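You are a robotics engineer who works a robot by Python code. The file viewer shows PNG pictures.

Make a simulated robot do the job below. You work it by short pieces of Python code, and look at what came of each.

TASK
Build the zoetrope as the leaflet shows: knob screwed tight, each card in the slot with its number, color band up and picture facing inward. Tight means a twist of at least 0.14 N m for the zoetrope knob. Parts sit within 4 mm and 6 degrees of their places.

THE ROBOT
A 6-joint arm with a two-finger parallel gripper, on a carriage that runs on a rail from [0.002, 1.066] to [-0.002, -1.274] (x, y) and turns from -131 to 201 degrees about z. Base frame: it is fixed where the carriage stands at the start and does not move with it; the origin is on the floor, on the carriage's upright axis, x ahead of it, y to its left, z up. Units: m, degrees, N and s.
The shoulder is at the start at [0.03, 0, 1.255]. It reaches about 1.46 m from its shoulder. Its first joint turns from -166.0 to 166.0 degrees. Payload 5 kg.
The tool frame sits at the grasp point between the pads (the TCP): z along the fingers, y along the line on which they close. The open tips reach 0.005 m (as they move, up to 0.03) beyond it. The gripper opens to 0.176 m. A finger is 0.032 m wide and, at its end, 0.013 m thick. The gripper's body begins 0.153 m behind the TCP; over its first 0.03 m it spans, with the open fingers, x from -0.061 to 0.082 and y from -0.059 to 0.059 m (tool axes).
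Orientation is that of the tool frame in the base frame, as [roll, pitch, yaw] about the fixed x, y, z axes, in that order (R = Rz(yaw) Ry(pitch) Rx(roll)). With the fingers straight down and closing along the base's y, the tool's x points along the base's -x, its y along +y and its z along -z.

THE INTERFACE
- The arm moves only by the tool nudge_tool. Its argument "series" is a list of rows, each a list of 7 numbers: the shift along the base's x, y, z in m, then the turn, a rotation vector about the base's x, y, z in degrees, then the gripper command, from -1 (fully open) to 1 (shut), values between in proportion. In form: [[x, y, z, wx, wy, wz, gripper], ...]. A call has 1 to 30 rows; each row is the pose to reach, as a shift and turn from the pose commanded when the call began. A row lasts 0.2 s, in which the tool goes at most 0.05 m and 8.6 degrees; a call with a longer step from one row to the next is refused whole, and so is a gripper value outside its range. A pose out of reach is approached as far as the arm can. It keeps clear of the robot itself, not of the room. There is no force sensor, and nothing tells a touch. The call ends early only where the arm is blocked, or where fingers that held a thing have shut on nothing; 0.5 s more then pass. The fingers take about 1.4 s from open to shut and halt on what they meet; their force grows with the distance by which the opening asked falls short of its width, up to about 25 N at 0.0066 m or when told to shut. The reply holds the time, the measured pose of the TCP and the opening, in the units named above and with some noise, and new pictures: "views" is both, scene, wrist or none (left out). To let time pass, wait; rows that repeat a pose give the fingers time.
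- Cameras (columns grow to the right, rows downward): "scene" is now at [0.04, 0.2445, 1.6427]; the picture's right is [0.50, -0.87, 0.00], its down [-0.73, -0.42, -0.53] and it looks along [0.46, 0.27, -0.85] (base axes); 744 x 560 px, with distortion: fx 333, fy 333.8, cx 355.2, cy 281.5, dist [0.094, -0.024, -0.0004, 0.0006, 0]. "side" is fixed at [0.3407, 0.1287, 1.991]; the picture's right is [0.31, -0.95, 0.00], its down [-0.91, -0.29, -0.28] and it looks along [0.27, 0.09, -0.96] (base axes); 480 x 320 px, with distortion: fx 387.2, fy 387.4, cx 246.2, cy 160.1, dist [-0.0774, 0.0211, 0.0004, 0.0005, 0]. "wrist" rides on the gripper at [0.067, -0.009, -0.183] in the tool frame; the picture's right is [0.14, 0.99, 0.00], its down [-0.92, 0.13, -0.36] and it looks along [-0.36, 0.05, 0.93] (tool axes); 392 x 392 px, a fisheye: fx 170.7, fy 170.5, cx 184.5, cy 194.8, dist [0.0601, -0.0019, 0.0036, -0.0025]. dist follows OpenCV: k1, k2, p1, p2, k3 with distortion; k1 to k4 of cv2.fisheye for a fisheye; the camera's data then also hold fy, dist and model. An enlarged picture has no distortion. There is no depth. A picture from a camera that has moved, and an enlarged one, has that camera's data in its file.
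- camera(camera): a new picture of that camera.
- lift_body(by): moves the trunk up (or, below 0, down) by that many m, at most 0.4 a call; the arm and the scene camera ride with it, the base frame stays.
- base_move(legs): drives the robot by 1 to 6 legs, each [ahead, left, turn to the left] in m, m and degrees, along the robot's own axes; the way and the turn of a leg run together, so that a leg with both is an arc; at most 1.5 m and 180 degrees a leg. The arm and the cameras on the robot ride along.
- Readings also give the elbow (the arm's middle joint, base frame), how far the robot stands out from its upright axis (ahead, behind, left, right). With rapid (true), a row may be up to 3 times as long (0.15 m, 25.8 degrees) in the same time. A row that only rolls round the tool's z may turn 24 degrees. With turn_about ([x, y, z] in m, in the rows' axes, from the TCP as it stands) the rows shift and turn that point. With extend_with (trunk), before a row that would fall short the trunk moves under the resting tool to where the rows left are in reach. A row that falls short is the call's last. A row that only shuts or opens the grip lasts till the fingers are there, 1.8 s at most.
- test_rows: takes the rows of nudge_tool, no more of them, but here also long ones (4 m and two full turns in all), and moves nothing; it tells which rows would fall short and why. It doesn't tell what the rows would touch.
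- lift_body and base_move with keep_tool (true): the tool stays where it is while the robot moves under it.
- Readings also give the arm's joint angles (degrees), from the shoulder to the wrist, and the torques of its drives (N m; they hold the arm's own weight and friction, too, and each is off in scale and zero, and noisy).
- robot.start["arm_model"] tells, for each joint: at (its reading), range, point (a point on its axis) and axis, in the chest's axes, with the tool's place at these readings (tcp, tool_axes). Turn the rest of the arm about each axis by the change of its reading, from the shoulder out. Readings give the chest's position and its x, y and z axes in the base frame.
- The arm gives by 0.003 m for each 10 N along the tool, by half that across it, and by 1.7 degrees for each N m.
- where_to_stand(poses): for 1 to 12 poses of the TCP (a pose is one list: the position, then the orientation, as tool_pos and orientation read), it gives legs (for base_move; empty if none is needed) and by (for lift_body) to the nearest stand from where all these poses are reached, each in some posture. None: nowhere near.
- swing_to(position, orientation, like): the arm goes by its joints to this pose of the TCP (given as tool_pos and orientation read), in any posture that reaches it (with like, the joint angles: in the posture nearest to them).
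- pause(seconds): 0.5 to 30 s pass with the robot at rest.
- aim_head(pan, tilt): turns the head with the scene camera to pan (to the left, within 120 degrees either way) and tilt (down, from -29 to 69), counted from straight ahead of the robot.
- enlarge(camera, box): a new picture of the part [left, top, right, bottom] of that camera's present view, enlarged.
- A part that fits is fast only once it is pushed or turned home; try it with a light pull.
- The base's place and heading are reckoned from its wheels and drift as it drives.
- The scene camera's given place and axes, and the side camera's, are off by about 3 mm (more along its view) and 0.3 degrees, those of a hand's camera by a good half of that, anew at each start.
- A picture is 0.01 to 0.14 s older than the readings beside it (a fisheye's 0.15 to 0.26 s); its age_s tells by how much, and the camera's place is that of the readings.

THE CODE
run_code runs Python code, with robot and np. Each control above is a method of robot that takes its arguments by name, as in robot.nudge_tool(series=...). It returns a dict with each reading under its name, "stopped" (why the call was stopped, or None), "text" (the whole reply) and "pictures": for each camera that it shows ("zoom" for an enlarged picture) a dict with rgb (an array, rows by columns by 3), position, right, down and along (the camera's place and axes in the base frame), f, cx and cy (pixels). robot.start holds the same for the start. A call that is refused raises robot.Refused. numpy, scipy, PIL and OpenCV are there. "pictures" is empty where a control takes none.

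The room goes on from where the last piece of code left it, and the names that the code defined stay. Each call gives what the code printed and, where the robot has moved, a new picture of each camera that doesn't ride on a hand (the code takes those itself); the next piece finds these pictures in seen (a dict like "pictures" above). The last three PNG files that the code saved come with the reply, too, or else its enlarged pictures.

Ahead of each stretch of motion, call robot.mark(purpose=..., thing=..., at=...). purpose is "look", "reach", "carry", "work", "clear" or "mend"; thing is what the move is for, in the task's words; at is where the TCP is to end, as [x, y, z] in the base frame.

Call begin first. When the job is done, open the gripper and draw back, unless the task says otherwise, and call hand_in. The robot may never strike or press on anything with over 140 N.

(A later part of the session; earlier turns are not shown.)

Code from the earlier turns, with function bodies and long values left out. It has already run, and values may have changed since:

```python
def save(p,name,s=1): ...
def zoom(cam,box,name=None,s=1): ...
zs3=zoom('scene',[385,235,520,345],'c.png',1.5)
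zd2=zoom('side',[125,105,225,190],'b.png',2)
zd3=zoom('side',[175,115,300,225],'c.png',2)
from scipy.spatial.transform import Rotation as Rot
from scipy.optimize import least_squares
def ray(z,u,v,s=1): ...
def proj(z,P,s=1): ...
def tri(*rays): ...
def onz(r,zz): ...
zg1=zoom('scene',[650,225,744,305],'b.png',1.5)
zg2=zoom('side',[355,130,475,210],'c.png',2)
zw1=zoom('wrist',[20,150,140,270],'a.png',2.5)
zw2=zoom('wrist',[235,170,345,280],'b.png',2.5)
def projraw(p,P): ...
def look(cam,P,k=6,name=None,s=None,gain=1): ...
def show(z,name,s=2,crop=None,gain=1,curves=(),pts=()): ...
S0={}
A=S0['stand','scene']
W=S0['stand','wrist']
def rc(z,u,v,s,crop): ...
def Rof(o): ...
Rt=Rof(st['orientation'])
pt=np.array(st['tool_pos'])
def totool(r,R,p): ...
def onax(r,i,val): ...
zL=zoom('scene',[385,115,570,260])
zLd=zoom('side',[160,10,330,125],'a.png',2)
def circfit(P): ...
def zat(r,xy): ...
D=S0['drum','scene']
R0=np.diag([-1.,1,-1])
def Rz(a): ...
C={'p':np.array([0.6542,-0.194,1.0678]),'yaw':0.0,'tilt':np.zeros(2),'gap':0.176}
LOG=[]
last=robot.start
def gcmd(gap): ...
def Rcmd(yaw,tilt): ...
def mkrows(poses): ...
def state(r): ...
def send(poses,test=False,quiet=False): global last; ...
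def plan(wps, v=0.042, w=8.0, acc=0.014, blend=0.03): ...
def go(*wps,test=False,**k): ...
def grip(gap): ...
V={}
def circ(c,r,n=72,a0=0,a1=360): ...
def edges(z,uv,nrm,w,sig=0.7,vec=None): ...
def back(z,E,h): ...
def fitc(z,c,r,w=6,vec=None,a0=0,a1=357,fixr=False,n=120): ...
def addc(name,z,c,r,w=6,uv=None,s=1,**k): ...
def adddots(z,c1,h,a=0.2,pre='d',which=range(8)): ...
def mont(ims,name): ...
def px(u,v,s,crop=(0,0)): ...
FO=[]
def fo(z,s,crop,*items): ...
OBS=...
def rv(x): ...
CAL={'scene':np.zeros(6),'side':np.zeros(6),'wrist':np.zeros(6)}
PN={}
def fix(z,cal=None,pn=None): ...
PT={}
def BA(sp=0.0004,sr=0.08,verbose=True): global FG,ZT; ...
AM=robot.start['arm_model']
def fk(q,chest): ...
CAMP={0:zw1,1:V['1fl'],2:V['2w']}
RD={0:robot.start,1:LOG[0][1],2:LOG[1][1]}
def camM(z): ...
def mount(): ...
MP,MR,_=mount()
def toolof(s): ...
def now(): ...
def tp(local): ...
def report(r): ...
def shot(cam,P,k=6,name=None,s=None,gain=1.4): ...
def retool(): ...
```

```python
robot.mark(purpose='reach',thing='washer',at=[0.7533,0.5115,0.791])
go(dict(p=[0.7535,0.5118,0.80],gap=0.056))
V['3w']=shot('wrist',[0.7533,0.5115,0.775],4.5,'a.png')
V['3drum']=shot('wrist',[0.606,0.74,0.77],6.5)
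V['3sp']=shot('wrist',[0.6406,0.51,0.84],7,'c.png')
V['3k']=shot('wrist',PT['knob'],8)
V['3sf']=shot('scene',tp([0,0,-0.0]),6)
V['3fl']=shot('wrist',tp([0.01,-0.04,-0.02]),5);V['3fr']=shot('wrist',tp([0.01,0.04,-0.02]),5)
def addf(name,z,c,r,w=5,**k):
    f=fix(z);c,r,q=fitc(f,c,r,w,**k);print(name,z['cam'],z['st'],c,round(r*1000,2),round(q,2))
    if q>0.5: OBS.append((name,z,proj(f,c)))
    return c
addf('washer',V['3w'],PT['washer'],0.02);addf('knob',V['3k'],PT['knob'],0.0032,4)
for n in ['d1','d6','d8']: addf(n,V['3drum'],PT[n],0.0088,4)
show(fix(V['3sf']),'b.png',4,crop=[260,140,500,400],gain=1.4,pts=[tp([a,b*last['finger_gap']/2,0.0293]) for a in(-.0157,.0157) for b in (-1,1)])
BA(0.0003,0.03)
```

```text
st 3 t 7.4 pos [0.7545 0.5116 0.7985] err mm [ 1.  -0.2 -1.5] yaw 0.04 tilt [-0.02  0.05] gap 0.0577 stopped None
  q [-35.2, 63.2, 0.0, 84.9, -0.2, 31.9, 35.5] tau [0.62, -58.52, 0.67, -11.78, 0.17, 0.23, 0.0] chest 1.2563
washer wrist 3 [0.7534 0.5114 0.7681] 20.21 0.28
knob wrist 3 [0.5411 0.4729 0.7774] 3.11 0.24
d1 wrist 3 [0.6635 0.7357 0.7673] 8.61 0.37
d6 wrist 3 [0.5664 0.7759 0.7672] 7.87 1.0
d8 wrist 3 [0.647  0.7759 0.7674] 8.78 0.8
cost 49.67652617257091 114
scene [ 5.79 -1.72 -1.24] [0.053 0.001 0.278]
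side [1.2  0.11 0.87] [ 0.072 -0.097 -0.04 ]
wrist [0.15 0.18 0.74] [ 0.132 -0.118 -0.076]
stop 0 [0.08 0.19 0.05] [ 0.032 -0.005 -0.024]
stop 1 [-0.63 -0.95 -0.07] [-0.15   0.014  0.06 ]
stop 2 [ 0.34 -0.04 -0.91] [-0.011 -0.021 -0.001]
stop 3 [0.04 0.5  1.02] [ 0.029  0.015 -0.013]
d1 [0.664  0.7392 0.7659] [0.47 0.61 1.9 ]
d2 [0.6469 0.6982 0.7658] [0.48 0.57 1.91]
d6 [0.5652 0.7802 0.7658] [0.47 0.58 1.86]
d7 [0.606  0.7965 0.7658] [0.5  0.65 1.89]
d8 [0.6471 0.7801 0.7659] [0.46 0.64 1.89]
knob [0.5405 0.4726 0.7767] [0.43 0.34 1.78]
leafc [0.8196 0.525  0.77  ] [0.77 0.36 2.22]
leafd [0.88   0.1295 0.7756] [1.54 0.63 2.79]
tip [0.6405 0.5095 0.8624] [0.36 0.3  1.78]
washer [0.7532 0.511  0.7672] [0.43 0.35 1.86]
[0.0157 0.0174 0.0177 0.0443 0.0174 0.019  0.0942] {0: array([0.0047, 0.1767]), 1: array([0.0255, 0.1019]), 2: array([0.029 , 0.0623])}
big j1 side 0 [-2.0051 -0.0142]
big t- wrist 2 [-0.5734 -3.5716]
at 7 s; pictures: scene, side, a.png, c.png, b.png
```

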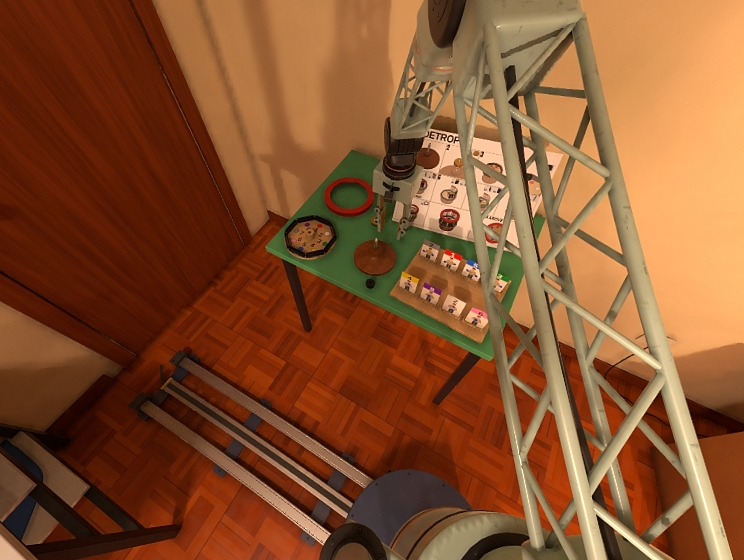

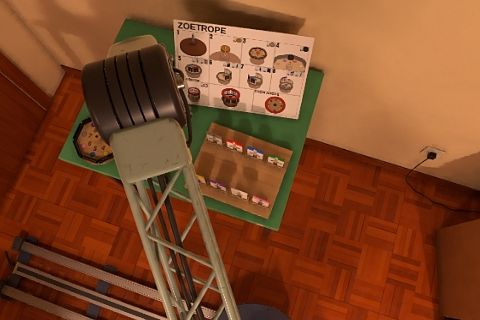

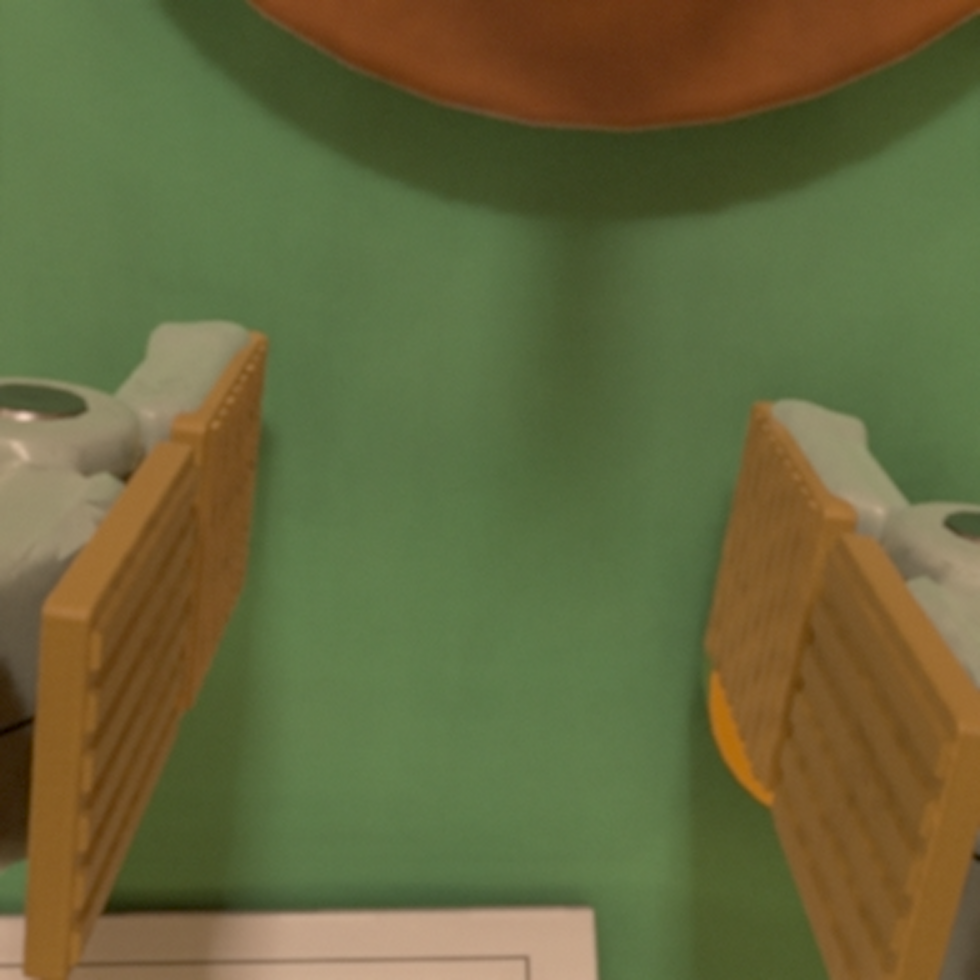

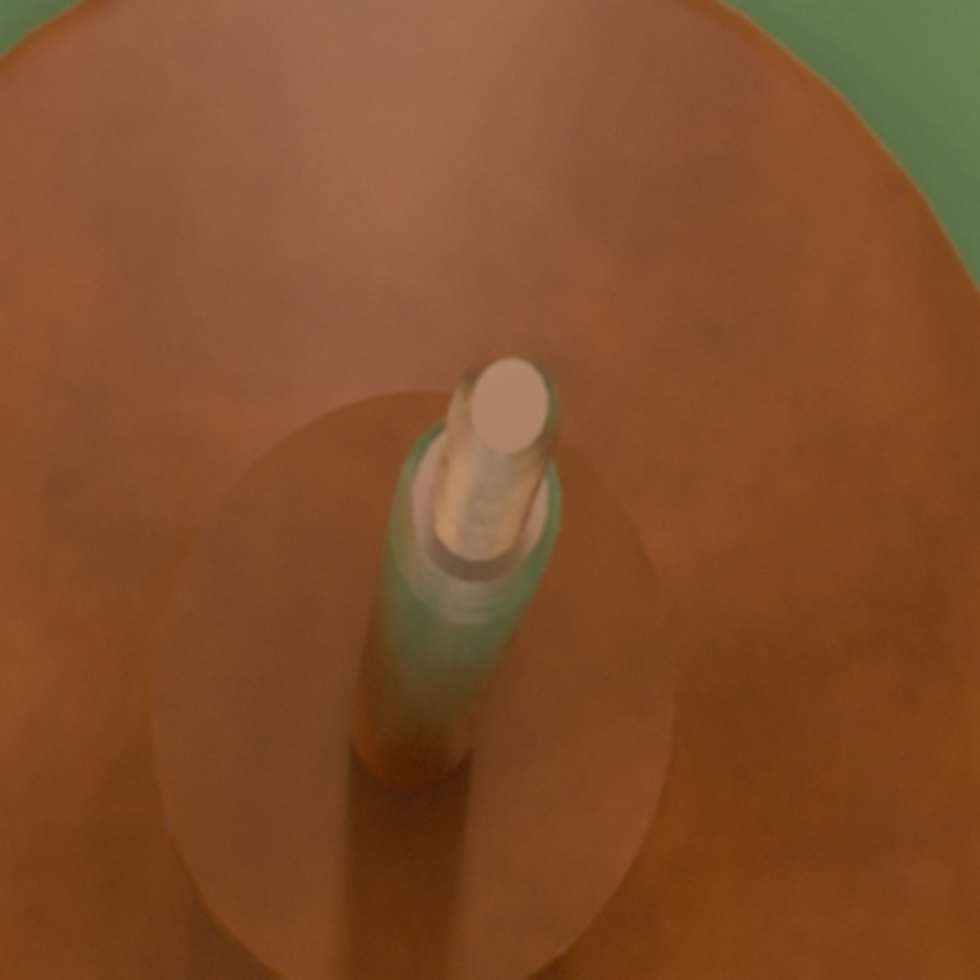

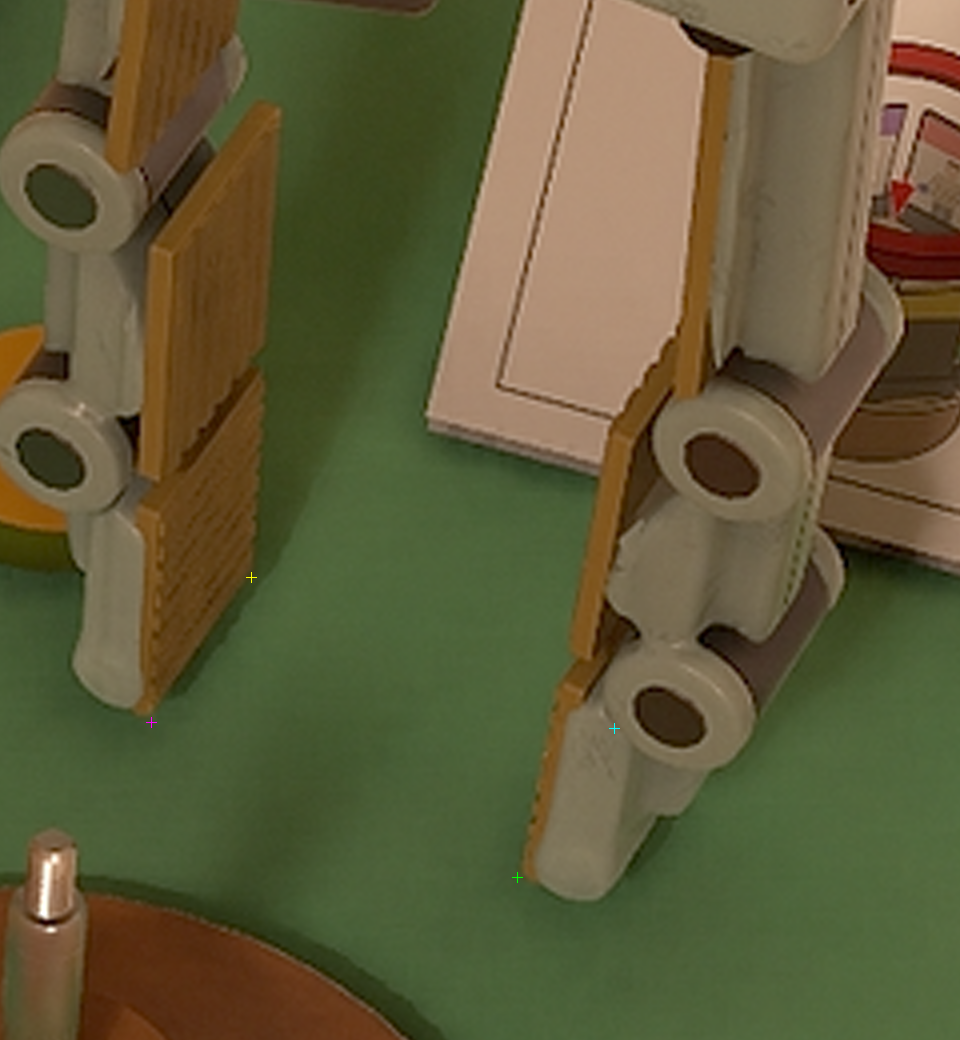

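```python
V['3s_stand']=shot('scene',[0.64,0.505,0.78],6);V['3s_drum']=shot('scene',[0.608,0.748,0.755],6);V['3s_ring']=shot('scene',[0.82,0.73,0.75],6)
for a,b,n,r in [(A,V['3s_stand'],'knob',0.0032),(D,V['3s_drum'],'d1',0.0088),(D,V['3s_drum'],'d6',0.0088)]:
    print(n,fitc(fix(a),PT[n],r,3),fitc(fix(b),PT[n],r,3))
V['3s_w']=shot('scene',[0.78,0.57,0.77],6,'a.png',1.5)
V['3w2']=shot('wrist',[0.78,0.57,0.77],3,'b.png')
show(fix(V['3k']),'c.png',2.5,gain=1.6,pts=[PT['knob']])
```

```text
knob (array([0.5406, 0.4728, 0.7767]), np.float64(0.0032687610021423924), 1.0) (array([0.5406, 0.4727, 0.7767]), np.float64(0.003256633480820717), 1.0)
d1 (array([0.6638, 0.7391, 0.7659]), np.float64(0.009155278014666321), 1.0) (array([0.6638, 0.739 , 0.7659]), np.float64(0.009151538112435983), 1.0)
d6 (array([0.5652, 0.7802, 0.7658]), np.float64(0.008188828640542075), 1.0) (array([0.5652, 0.7802, 0.7658]), np.float64(0.008185771424457164), 1.0)
at 7 s; pictures: a.png, b.png, c.png
```

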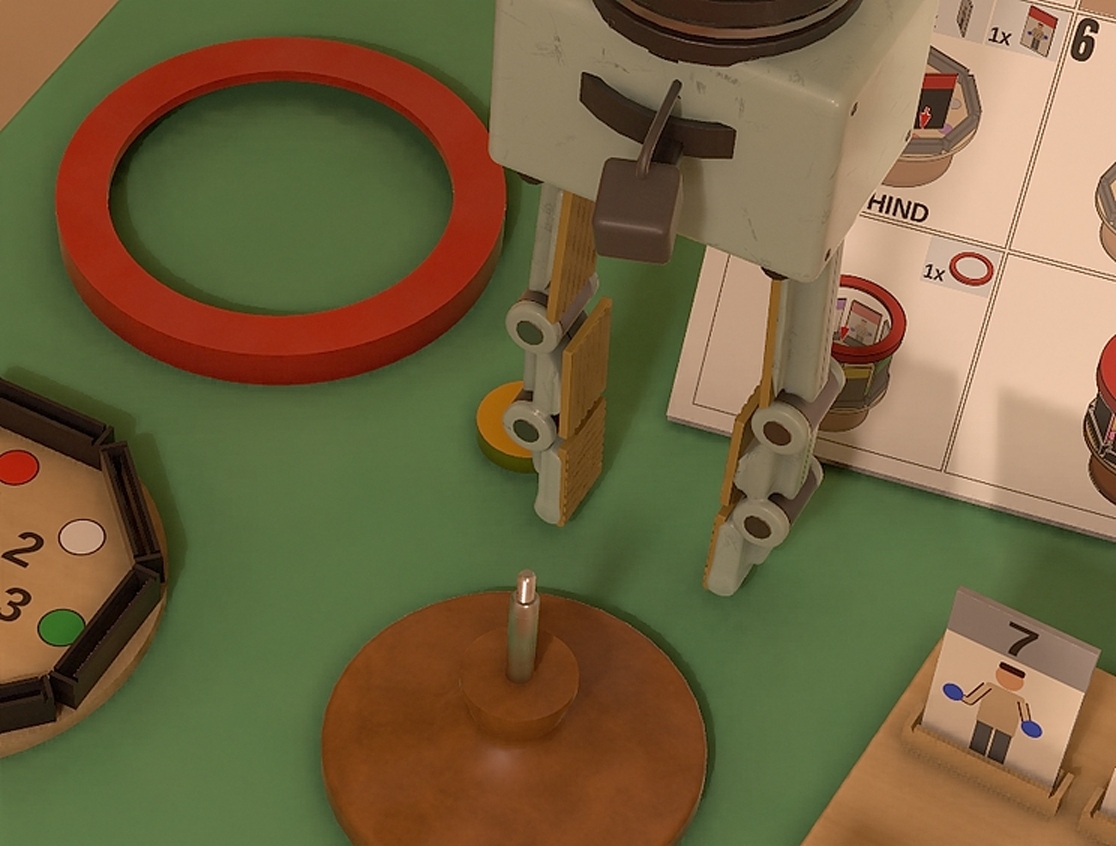

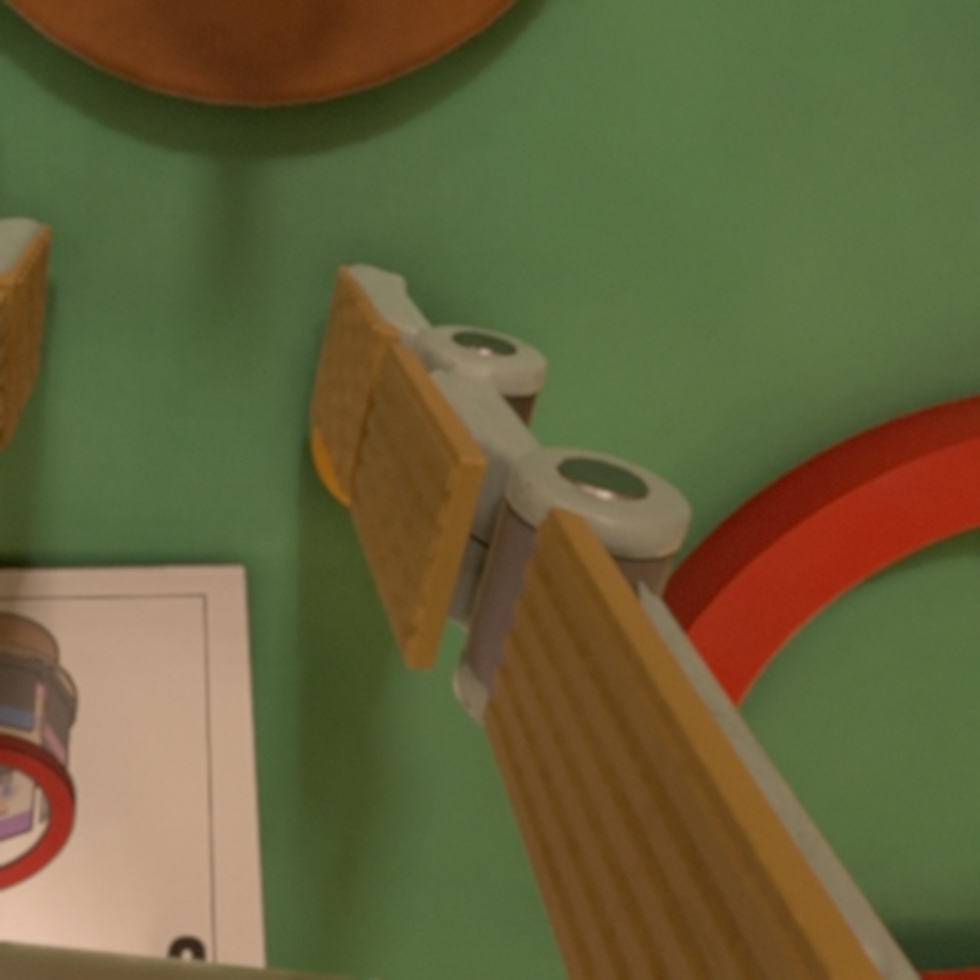

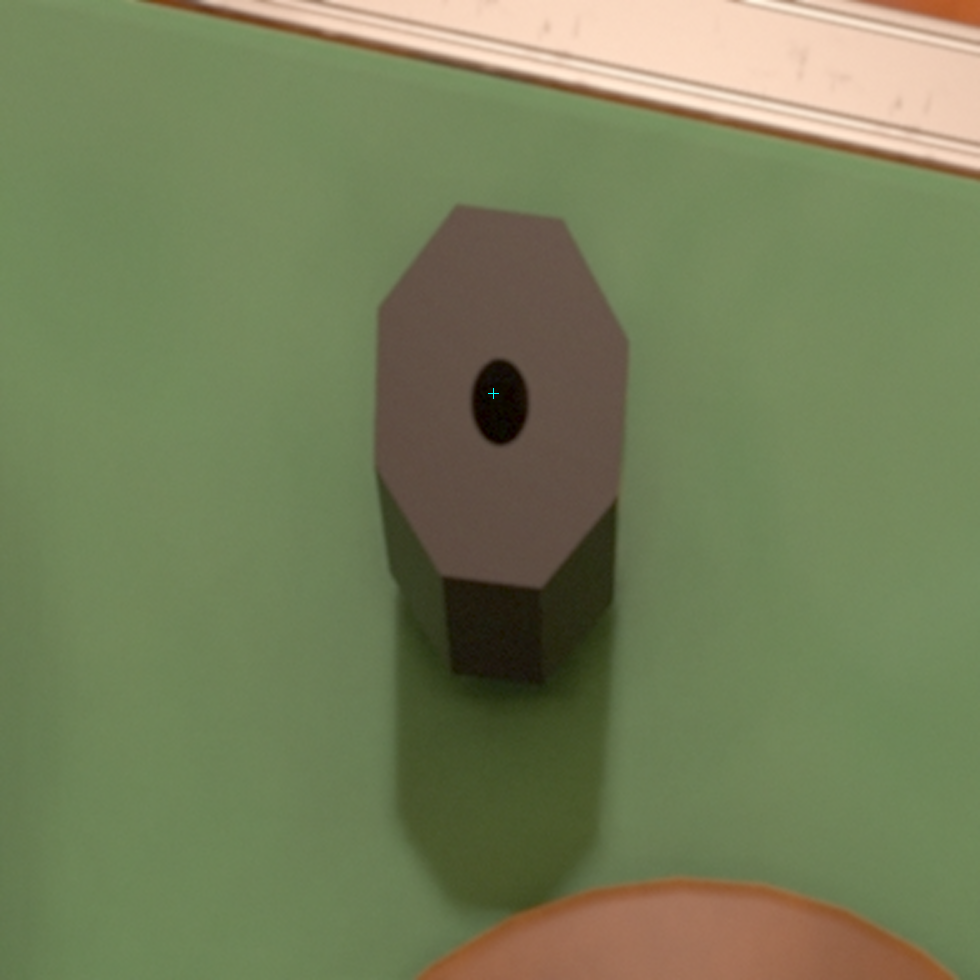

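```python
def wait(s=0.5):
    global last
    r=robot.pause(seconds=s);last=r;LOG.append((dict(C),{k:v for k,v in r.items() if k!='pictures'}));report(r)
f=fix(V['3s_w']);c0=onz(ray(f,526,420,1.5),0.767);print(c0,fitc(f,c0,0.02,4,a0=50,a1=200,fixr=True))
wait()
V['4s_w']=shot('scene',[0.78,0.57,0.77],6);print(fitc(fix(V['4s_w']),c0,0.02,4,a0=50,a1=200,fixr=True))
V['4drum']=shot('wrist',[0.606,0.74,0.77],6.5);V['4sp']=shot('wrist',[0.6406,0.51,0.84],7);V['4k']=shot('wrist',PT['knob'],8)
V['4sf']=shot('scene',tp([0,0,-0.0]),6)
V['4fl']=shot('wrist',tp([0.01,-0.04,-0.02]),5);V['4fr']=shot('wrist',tp([0.01,0.04,-0.02]),5)
PN[4]=PN[3].copy()
OBS[:]=[o for o in OBS if o[1]['st']!=3]
for s in '34':
    addf('knob',V[s+'k'],onz(ray(fix(V['3k']),500,402,2.5),0.7767),0.0032,5)
    addf('tip',V[s+'sp'],onz(ray(fix(V['3sp']),510,405,2.5),0.8624),0.002,5)
    for n in ['d1','d6','d8']: addf(n,V[s+'drum'],PT[n]-[0,0.0007,0],0.0088,5)
mont([show(V['4fl'],None,2,gain=1.4),show(V['4fr'],None,2,gain=1.4)],'a.png')
show(fix(V['4sf']),'b.png',4,crop=[260,140,500,400],gain=1.4,pts=[tp([a,b*last['finger_gap']/2,0.0293]) for a in(-.0157,.0157) for b in (-1,1)]);
```

```text
[0.7817 0.5786 0.767 ] (array([0.7827, 0.5784, 0.767 ]), 0.02, 1.0)
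st 4 t 7.9 pos [0.7544 0.5115 0.7989] err mm [ 0.9 -0.3 -1.1] yaw 0.03 tilt [ 0.01 -0.02] gap 0.0577 stopped None
  q [-35.2, 63.1, 0.0, 85.0, -0.2, 31.8, 35.5] tau [0.68, -56.57, 1.74, -10.05, -0.07, 0.26, 0.06] chest 1.2563
(array([0.7837, 0.5804, 0.767 ]), 0.02, 1.0)
knob wrist 3 [0.5411 0.4735 0.7767] 3.15 1.0
tip wrist 3 [0.6409 0.5102 0.8624] 2.0 0.97
d1 wrist 3 [0.6634 0.7388 0.7659] 8.7 0.37
d6 wrist 3 [0.5652 0.7796 0.7658] 7.96 1.0
d8 wrist 3 [0.6467 0.7795 0.7659] 8.88 0.8
knob wrist 4 [0.5406 0.4739 0.7767] 3.17 1.0
tip wrist 4 [0.6409 0.5109 0.8624] 2.02 0.93
d1 wrist 4 [0.6636 0.7407 0.7659] 8.75 0.35
d6 wrist 4 [0.5649 0.7819 0.7658] 8.0 1.0
d8 wrist 4 [0.6469 0.7816 0.7659] 8.92 0.78
at 8 s; pictures: scene, side, a.png, b.png
```

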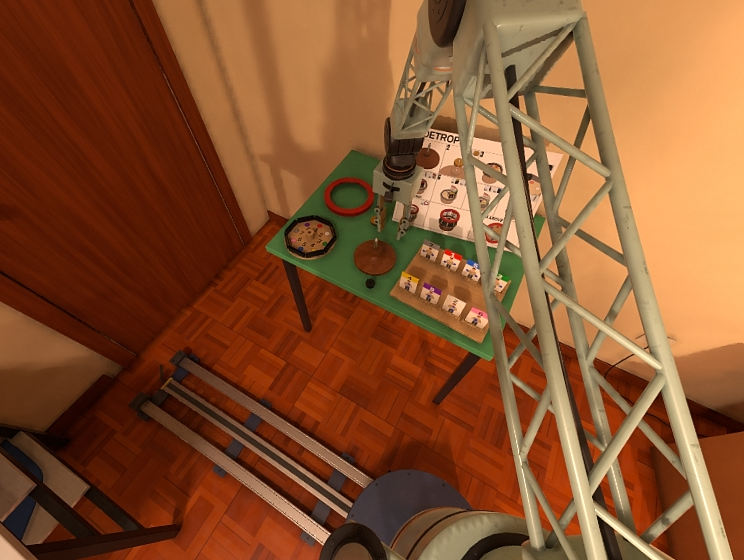

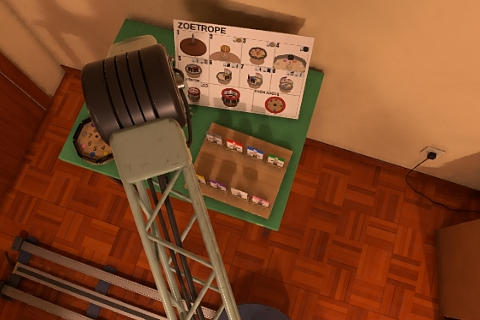

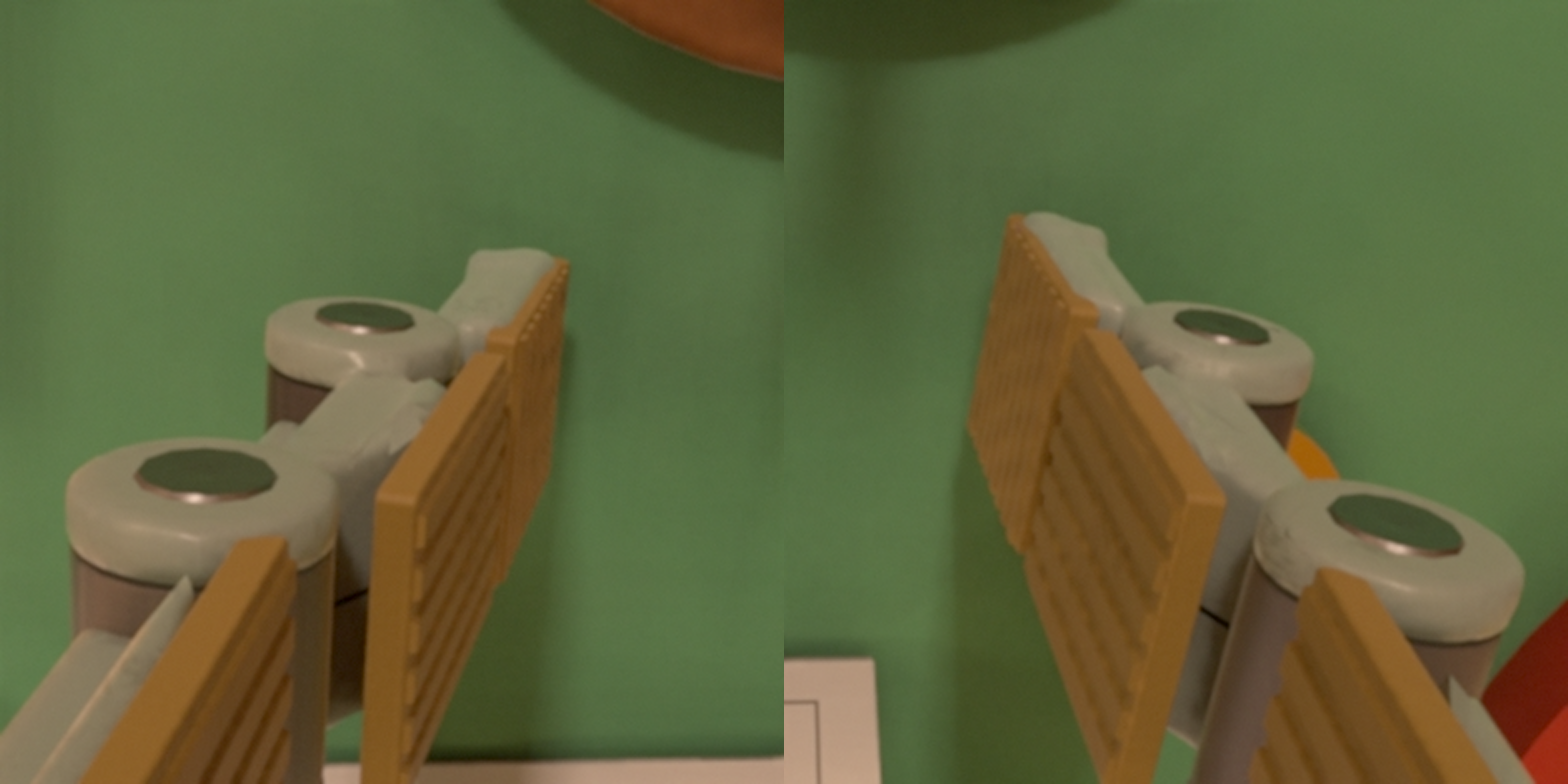

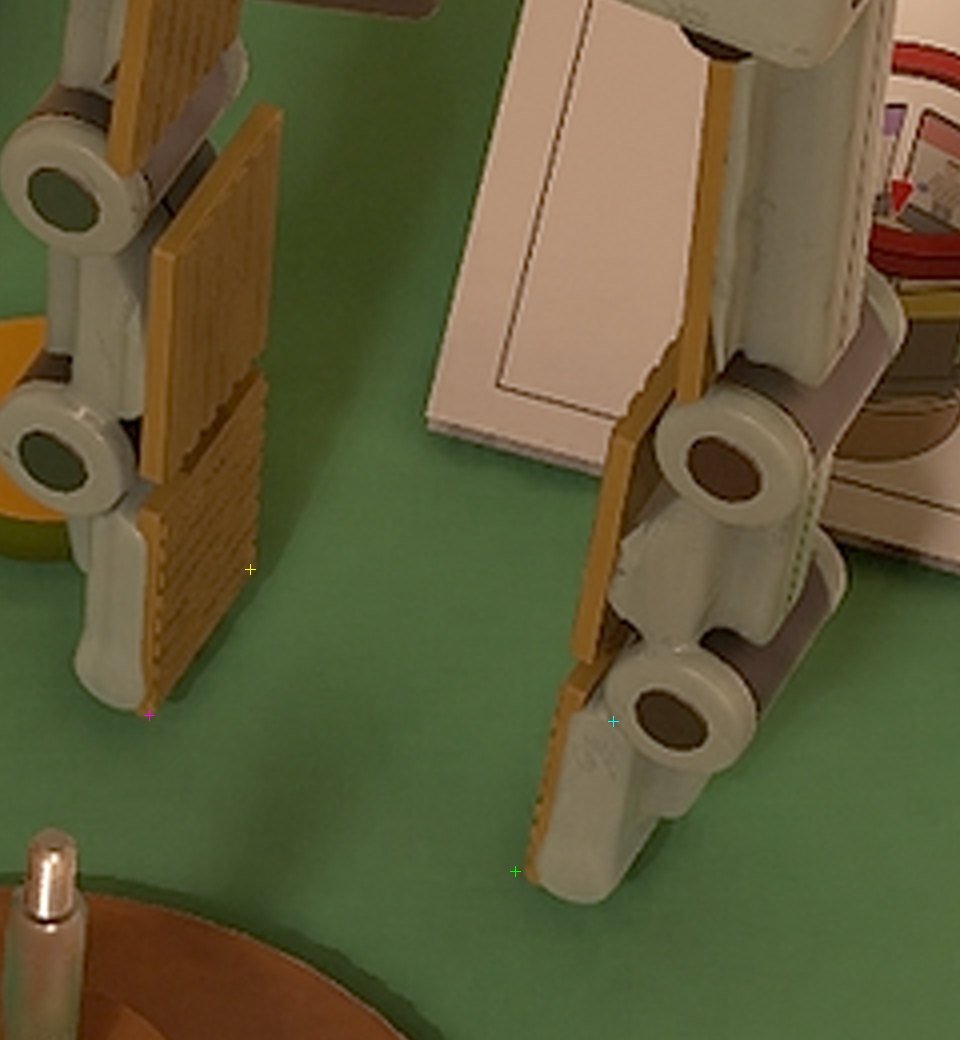

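```python
fo(V['4fl'],2,(0,0),('t+',-1,570,263),('j1',-1,365,317),('j2',-1,207,474))
fo(V['4fr'],2,(-392,0),('t+',1,1008,218),('t-',1,968,423),('j1',1,1221,327),('j2',1,1394,524))
fo(V['4sf'],4,(260,140),('j1',1,52,462),('j2',1,63,199),('j1',-1,672,721),('j2',-1,725,469))
OBS.append(('leafc',V['4fr'],px(817,702,2,(-392,0))))
FO[:]=[o for o in FO if not(o[0]=='t-' and o[1]==-1 and o[2]['st']==2)]
import inspect
LOOSE={1:4,2:3,3:4}
def BA(sp=0.0003,sr=0.025):
    global FG,ZT
    names=sorted({n for n,_,_ in OBS if len({(z['cam'],z['st'] if z['cam']=='wrist' else 0) for m,z,_ in OBS if m==n})>1})
    ob=[o for o in OBS if o[0] in names]
    sts=sorted({z['st'] for _,z,_ in ob if z['cam']=='wrist'}|{z['st'] for _,_,z,_ in FO});fs=sorted({z['st'] for _,_,z,_ in FO})
    gp={z['st']:z['gap'] for _,_,z,_ in FO}
    P0=[tri(*[ray(fix(z),*uv) for m,z,uv in ob if m==n])[0] for n in names]
    x0=np.r_[CAL['scene'],CAL['side'],CAL['wrist'],np.ravel([PN.get(s,np.zeros(6)) for s in sts]),np.ravel(P0),FG,np.ravel([ZT.get(s,[0.029,gp[s]]) for s in fs])]
    def unp(x):
        cal=dict(scene=x[:6],side=x[6:12],wrist=x[12:18]);i=18
        pn={s:x[i+6*j:i+6*j+6] for j,s in enumerate(sts)};i+=6*len(sts)
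        P={n:x[i+3*j:i+3*j+3] for j,n in enumerate(names)};i+=3*len(names)
        fg=x[i:i+7];i+=7
        return cal,pn,P,fg,{s:x[i+2*j:i+2*j+2] for j,s in enumerate(fs)}
    def res(x):
        cal,pn,P,fg,zt=unp(x);out=[];cache={}
        def F(z):
            if id(z) not in cache: cache[id(z)]=fix(z,cal,pn)
            return cache[id(z)]
        for n,z,uv in ob: out+=list((proj(F(z),P[n])-uv)/(0.5 if z['cam']=='wrist' else 0.3))
        for k,sy,z,uv in FO:
            t,g=zt[z['st']]
            l={'t+':[fg[0],sy*g/2,t],'t-':[-fg[0],sy*g/2,t],'j1':[fg[1],sy*(g/2+fg[2]),t-fg[3]],'j2':[fg[4],sy*(g/2+fg[5]),t-fg[6]]}[k]
            e=pn[z['st']];X=z['tp']+e[:3]+rv(e[3:])@z['tR']@np.array(l)
            out+=list((proj(F(z),X)-uv)/(1.0 if z['cam']!='scene' else 0.5*LOOSE.get(z['st'],1)))
        for c,(a,b) in dict(scene=(0.004,0.3),side=(0.004,0.3),wrist=(0.002,0.2)).items(): out+=list(cal[c][:3]/a)+list(np.degrees(cal[c][3:])/b)
        for s in sts: out+=list(pn[s][:3]/sp/LOOSE.get(s,1))+list(np.degrees(pn[s][3:])/sr/LOOSE.get(s,1))
        for s in fs: out.append((zt[s][1]-gp[s])/0.0007)
        return np.array(out)
    s=least_squares(res,x0,x_scale=0.001,loss='soft_l1',f_scale=2,max_nfev=12)
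    cal,pn,P,FG,ZT=unp(s.x);CAL.update(cal);PN.clear();PN.update(pn);PT.update(P)
    sd=unp(np.sqrt(np.diag(np.linalg.pinv(s.jac.T@s.jac))))
    print('cost',s.cost,len(s.fun)-len(s.x))
    for c in cal: print(c,np.round(cal[c][:3]*1000,2),np.round(np.degrees(cal[c][3:]),3))
    for c in pn: print('stop',c,np.round(pn[c][:3]*1000,2),np.round(np.degrees(pn[c][3:]),3))
    for n in P: print(n,P[n],np.round(sd[2][n]*1000,2))
    print(FG,ZT)
    R=s.fun[:2*(len(ob)+len(FO))].reshape(-1,2)
    for o,r in zip(ob+FO,R):
        if np.linalg.norm(r)>2: print('big',o[0],o[-2]['cam'],o[-2]['st'],r)
BA()
wz=PT['washer'][2];wc=fitc(fix(V['4s_w']),[0.7837,0.5804,wz],0.02,4,a0=50,a1=200,fixr=True)[0];print(wc)
f=fix(V['3k']);p=onz(ray(f,542,588,2.5),PT['knob'][2]);print('knob foot',zat(ray(f,545,683,2.5),p[:2]))
f=fix(A);p=onz(rc(f,672,315,3,(220,80)),wz);print('washer foot',zat(rc(f,668,343,3,(220,80)),p[:2]));p=onz(rc(f,316,1187,3,(220,80)),PT['knob'][2]);print('knob foot',zat(rc(f,314,1228,3,(220,80)),p[:2]))
robot.mark(purpose='mend',thing='washer',at=[wc[0],wc[1],0.79])
go(dict(p=[0.756,0.517,0.83]),dict(p=[wc[0]-0.001,wc[1]-0.001,0.83]),dict(p=[wc[0]-0.0005,wc[1]+0.0003,0.805]),blend=0.018)
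wait()
V['6w']=shot('wrist',wc+[0,0,0.01],4.5,'a.png');V['6s']=shot('scene',wc+[0,0,0.03],6)
addf('washer2',V['6w'],wc,0.02,8);addf('washer2',V['6s'],wc,0.02,3)
show(fix(V['6s']),'b.png',4,crop=[250,140,510,400],gain=1.4,pts=[tp([a,b*last['finger_gap']/2,0.0293]) for a in(-.0157,.0157) for b in (-1,1)]);
```

```text
cost 26.640404002471683 147
scene [ 4.65 -0.69 -2.09] [0.09  0.024 0.214]
side [1.35 1.27 0.  ] [ 0.134 -0.116 -0.09 ]
wrist [0.21 0.09 0.49] [ 0.055 -0.131 -0.067]
stop 0 [ 0.03  0.04 -0.04] [ 0.003  0.003 -0.004]
stop 1 [-0.7  -0.57  0.06] [-0.225  0.032  0.115]
stop 2 [ 0.55  0.93 -1.89] [-0.022  0.054  0.057]
stop 3 [0.35 0.52 1.18] [ 0.005  0.033 -0.025]
stop 4 [-0.07 -0.1   0.11] [ 0.001 -0.013 -0.01 ]
d1 [0.664  0.7405 0.7646] [0.45 0.52 1.78]
d2 [0.647  0.6995 0.7645] [0.45 0.49 1.79]
d6 [0.565  0.7815 0.7646] [0.45 0.52 1.76]
d7 [0.606  0.7979 0.7645] [0.47 0.56 1.78]
d8 [0.647  0.7815 0.7647] [0.45 0.54 1.77]
knob [0.5405 0.4734 0.7755] [0.38 0.32 1.72]
leafc [0.8199 0.526  0.7692] [0.65 0.34 1.98]
leafd [0.881  0.1296 0.7751] [1.57 0.48 2.55]
tip [0.6408 0.5104 0.8616] [0.35 0.29 1.72]
washer [0.7535 0.512  0.7662] [0.4  0.34 1.78]
[0.0156 0.0172 0.0179 0.0438 0.0173 0.0192 0.0937] {0: array([0.0041, 0.1765]), 1: array([0.0251, 0.1019]), 2: array([0.0287, 0.0623]), 4: array([0.029 , 0.0583])}
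big tip wrist 1 [0.4949 2.0676]
big j1 side 0 [-2.1545 -0.0185]
[0.7839 0.5815 0.7662]
knob foot 0.762842826281716
washer foot 0.7580194948264488
knob foot 0.7621632049756196
st 5 t 9.6 pos [0.7839 0.5823 0.8046] err mm [ 0.5  0.5 -0.4] yaw 0.01 tilt [-0.14  0.22] gap 0.0577 stopped None
  q [-37.7, 67.0, 0.0, 73.0, -0.2, 40.2, 38.0] tau [2.44, -57.89, 1.61, -12.01, 0.26, 0.47, 0.18] chest 1.2563
st 6 t 10.1 pos [0.7842 0.5824 0.8042] err mm [ 0.8  0.6 -0.8] yaw 0.02 tilt [-0.05  0.16] gap 0.0577 stopped None
  q [-37.7, 66.9, 0.0, 73.1, -0.2, 40.0, 37.9] tau [0.6, -59.73, -0.19, -12.1, 0.13, 0.09, 0.02] chest 1.2563
washer2 wrist 6 [0.7844 0.581  0.7662] 20.22 0.99
washer2 scene 6 [0.784  0.5815 0.7662] 20.03 0.98
at 10 s; pictures: scene, side, a.png, b.png
```

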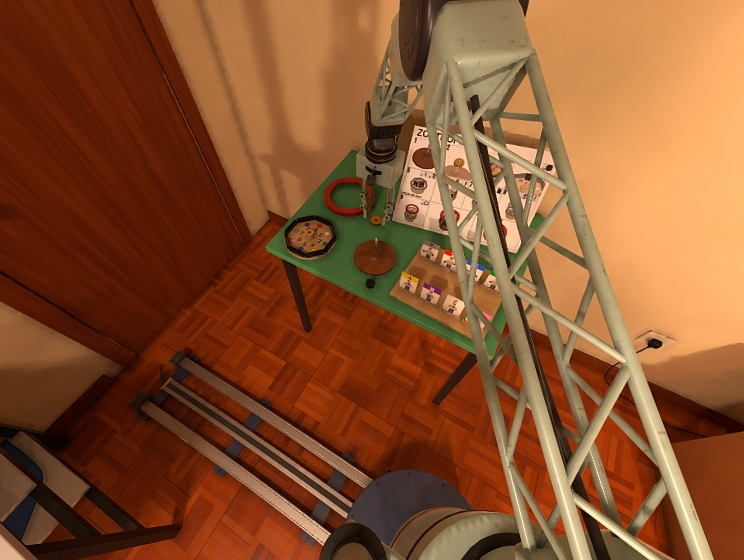

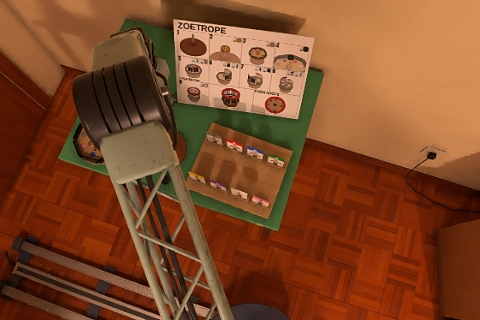

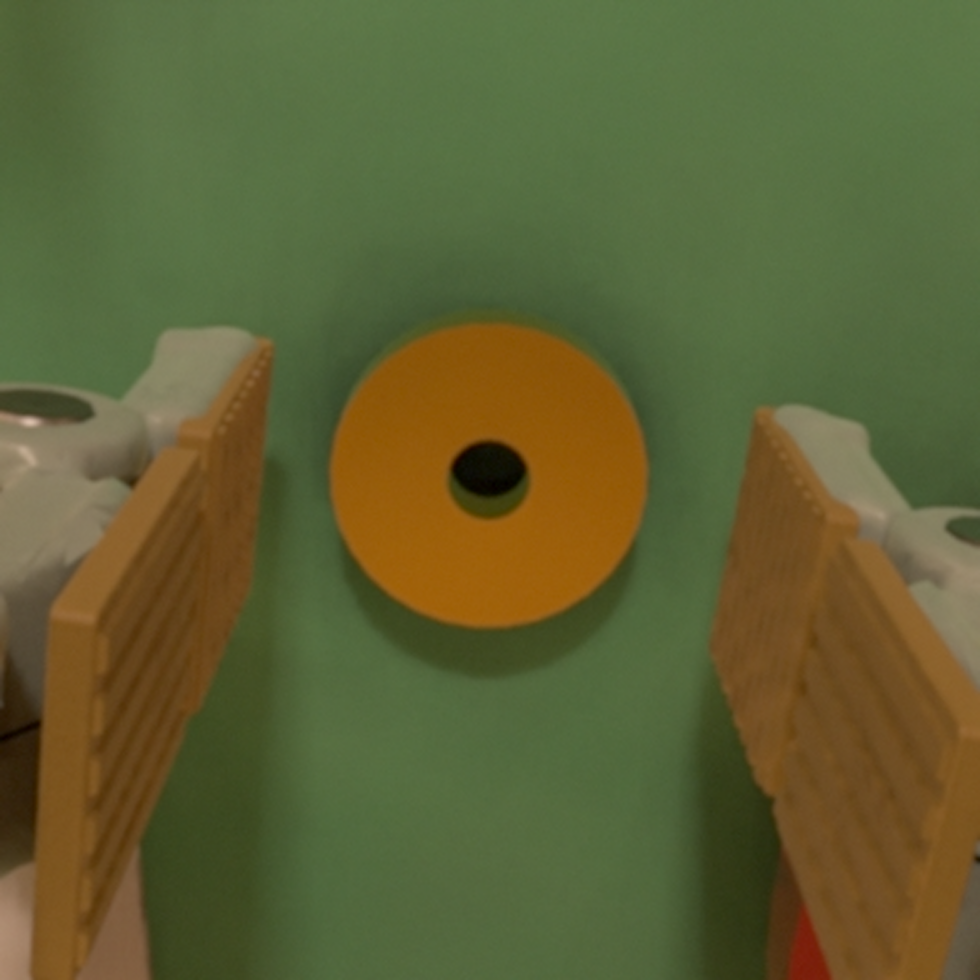

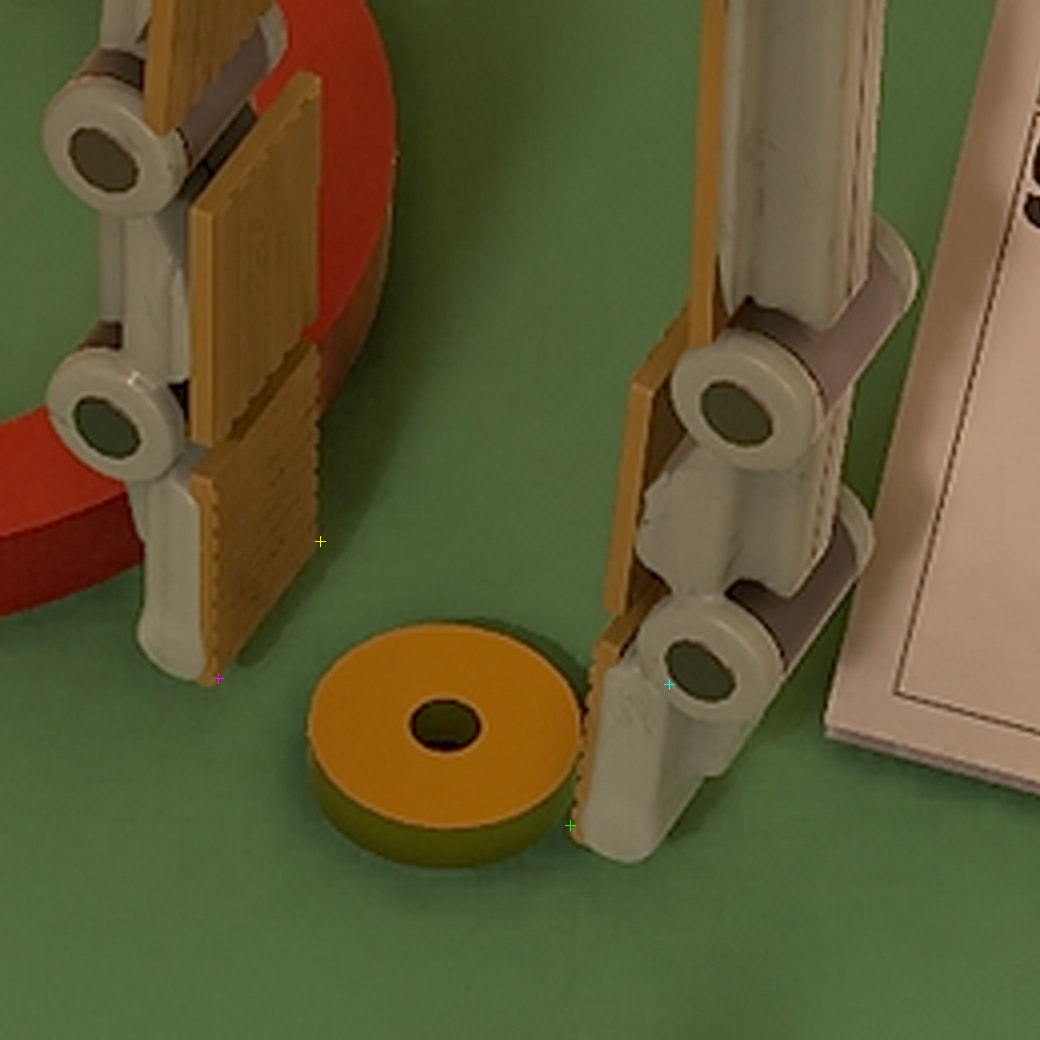

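```python
fo(V['6s'],4,(250,140),('j1',1,107,427),('j2',1,104,160),('j1',-1,700,671),('j2',-1,737,413))
fo(V['6w'],2.5,(0,0),('t+',-1,274,343),('t+',1,756,410),('t-',1,710,647))
V['6drum']=shot('wrist',[0.606,0.74,0.77],5.5);V['6sp']=shot('wrist',[0.6406,0.51,0.84],7);V['6k']=shot('wrist',PT['knob'],12)
for n in ['d6','d8']: addf(n,V['6drum'],PT[n],0.0088,5)
addf('tip',V['6sp'],PT['tip'],0.002,6);addf('knob',V['6k'],PT['knob'],0.0032,5)
robot.mark(purpose='reach',thing='washer',at=[0.784,0.5812,0.791])
go(dict(p=[0.7834,0.581,0.7912]))
grip(0.03)
V['8w']=shot('wrist',wc+[0,0,0.01],5,'a.png')
print(fitc(fix(V['8w']),wc,0.0053,8))
```

```text
d6 wrist 6 [0.5644 0.7824 0.7646] 8.14 1.0
d8 wrist 6 [0.647  0.7822 0.7647] 9.06 1.0
tip wrist 6 [0.6407 0.5096 0.8616] 2.06 0.91
knob wrist 6 [0.5394 0.4723 0.7755] 2.99 1.0
st 7 t 10.8 pos [0.7848 0.5829 0.7911] err mm [ 1.4  1.9 -0.1] yaw -0.13 tilt [0.   0.12] gap 0.0577 stopped None
  q [-37.6, 67.9, 0.0, 72.6, -0.2, 39.5, 37.8] tau [0.45, -60.87, 3.13, -14.18, 0.32, 0.14, 0.15] chest 1.2562
st 8 t 11.5 pos [0.7848 0.5828 0.7914] err mm [1.4 1.8 0.2] yaw -0.13 tilt [0.01 0.11] gap 0.0396 stopped None
  q [-37.6, 67.9, 0.0, 72.6, -0.1, 39.5, 37.8] tau [1.4, -60.31, 0.61, -13.26, -0.01, -0.15, 0.19] chest 1.2563
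(array([0.7841, 0.5829, 0.7662]), np.float64(0.005215459816193745), 0.9833333333333333)
at 12 s; pictures: scene, side, a.png
```

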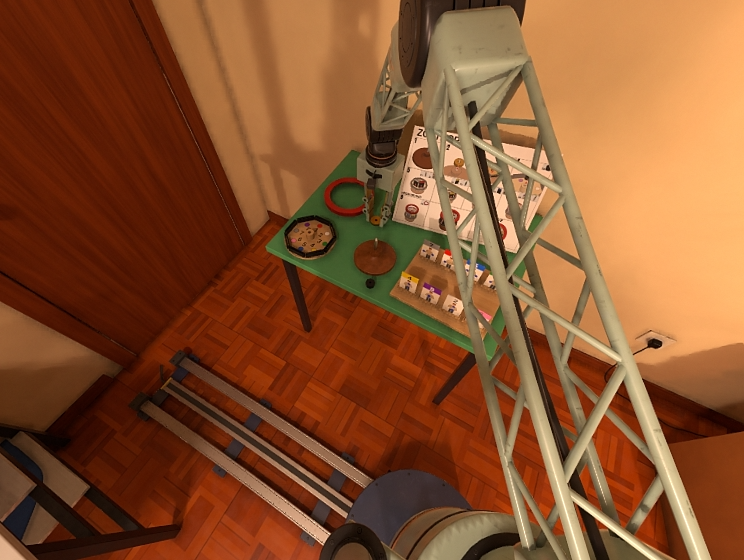

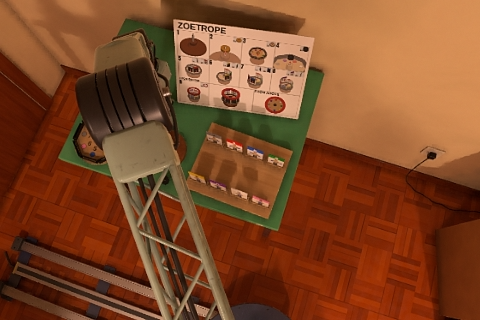

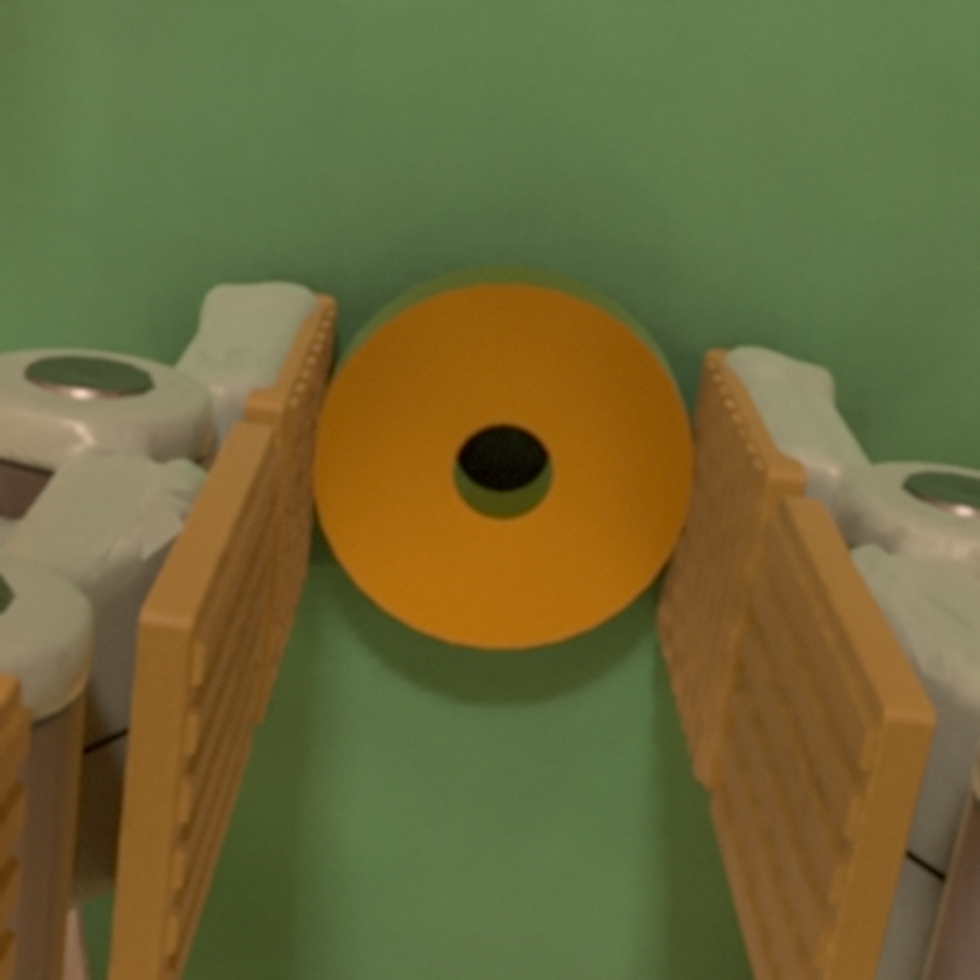

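```python
def loc(P): p,R=now();return R.T@(np.array(P)-p)
print(loc(fitc(fix(V['8w']),[0.7841,0.5829,0.767],0.02,4)[0]))
SP=PT['tip'].copy()
robot.mark(purpose='carry',thing='washer',at=[SP[0],SP[1],0.838])
go(dict(p=[0.778,0.578,0.87],blend=0.05),dict(p=[0.66,0.52,0.93],blend=0.03),dict(p=[SP[0]-0.0005,SP[1]-0.0003,0.915],blend=0.008),dict(p=[SP[0]-0.0005,SP[1]-0.0003,0.899]))
wait()
V['10w']=shot('wrist',tp([0,0,0.025]),5,'a.png');V['10s']=shot('scene',tp([0,0,0.025]),6)
V['10drum']=shot('wrist',[0.606,0.74,0.77],5);V['10k']=shot('wrist',PT['knob'],8)
for n in ['d1','d6','d8']: addf(n,V['10drum'],PT[n],0.0088,5)
addf('knob',V['10k'],PT['knob'],0.0032,5)
c=addf('washer3',V['10w'],tp([0.001,0,0.0245]),0.02,6);print(loc(c));addf('washer3',V['10s'],c,0.0052,3)
show(fix(V['10s']),'b.png',4,crop=[250,100,510,400],gain=1.4,pts=[SP]);
```

```text
[ 0.001  -0.      0.0244]
st 9 t 13.9 pos [0.6418 0.5112 0.8984] err mm [ 1.5  1.1 -0.6] yaw -0.01 tilt [-0.05  0.2 ] gap 0.0396 stopped None
  q [-39.9, 51.4, 0.0, 100.6, -0.2, 28.1, 40.1] tau [1.23, -52.58, 0.93, -10.14, 0.0, 0.24, 0.11] chest 1.2562
st 10 t 14.4 pos [0.6418 0.511  0.8988] err mm [ 1.5  1.  -0.2] yaw -0.01 tilt [0.   0.14] gap 0.0396 stopped None
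  q [-39.9, 51.3, 0.0, 100.7, -0.2, 28.0, 40.1] tau [0.68, -51.45, 0.71, -9.05, -0.09, 0.38, 0.19] chest 1.2563
d1 wrist 10 [0.6649 0.7421 0.7646] 9.08 1.0
d6 wrist 10 [0.5656 0.7834 0.7646] 8.18 1.0
d8 wrist 10 [0.6479 0.7832 0.7647] 9.06 1.0
knob wrist 10 [0.541  0.4743 0.7755] 3.3 0.8
washer3 wrist 10 [0.6408 0.511  0.8743] 20.1 0.88
[0.001  0.     0.0245]
washer3 scene 10 [0.6399 0.5102 0.8743] 5.26 0.98
at 14 s; pictures: scene, side, a.png, b.png
```

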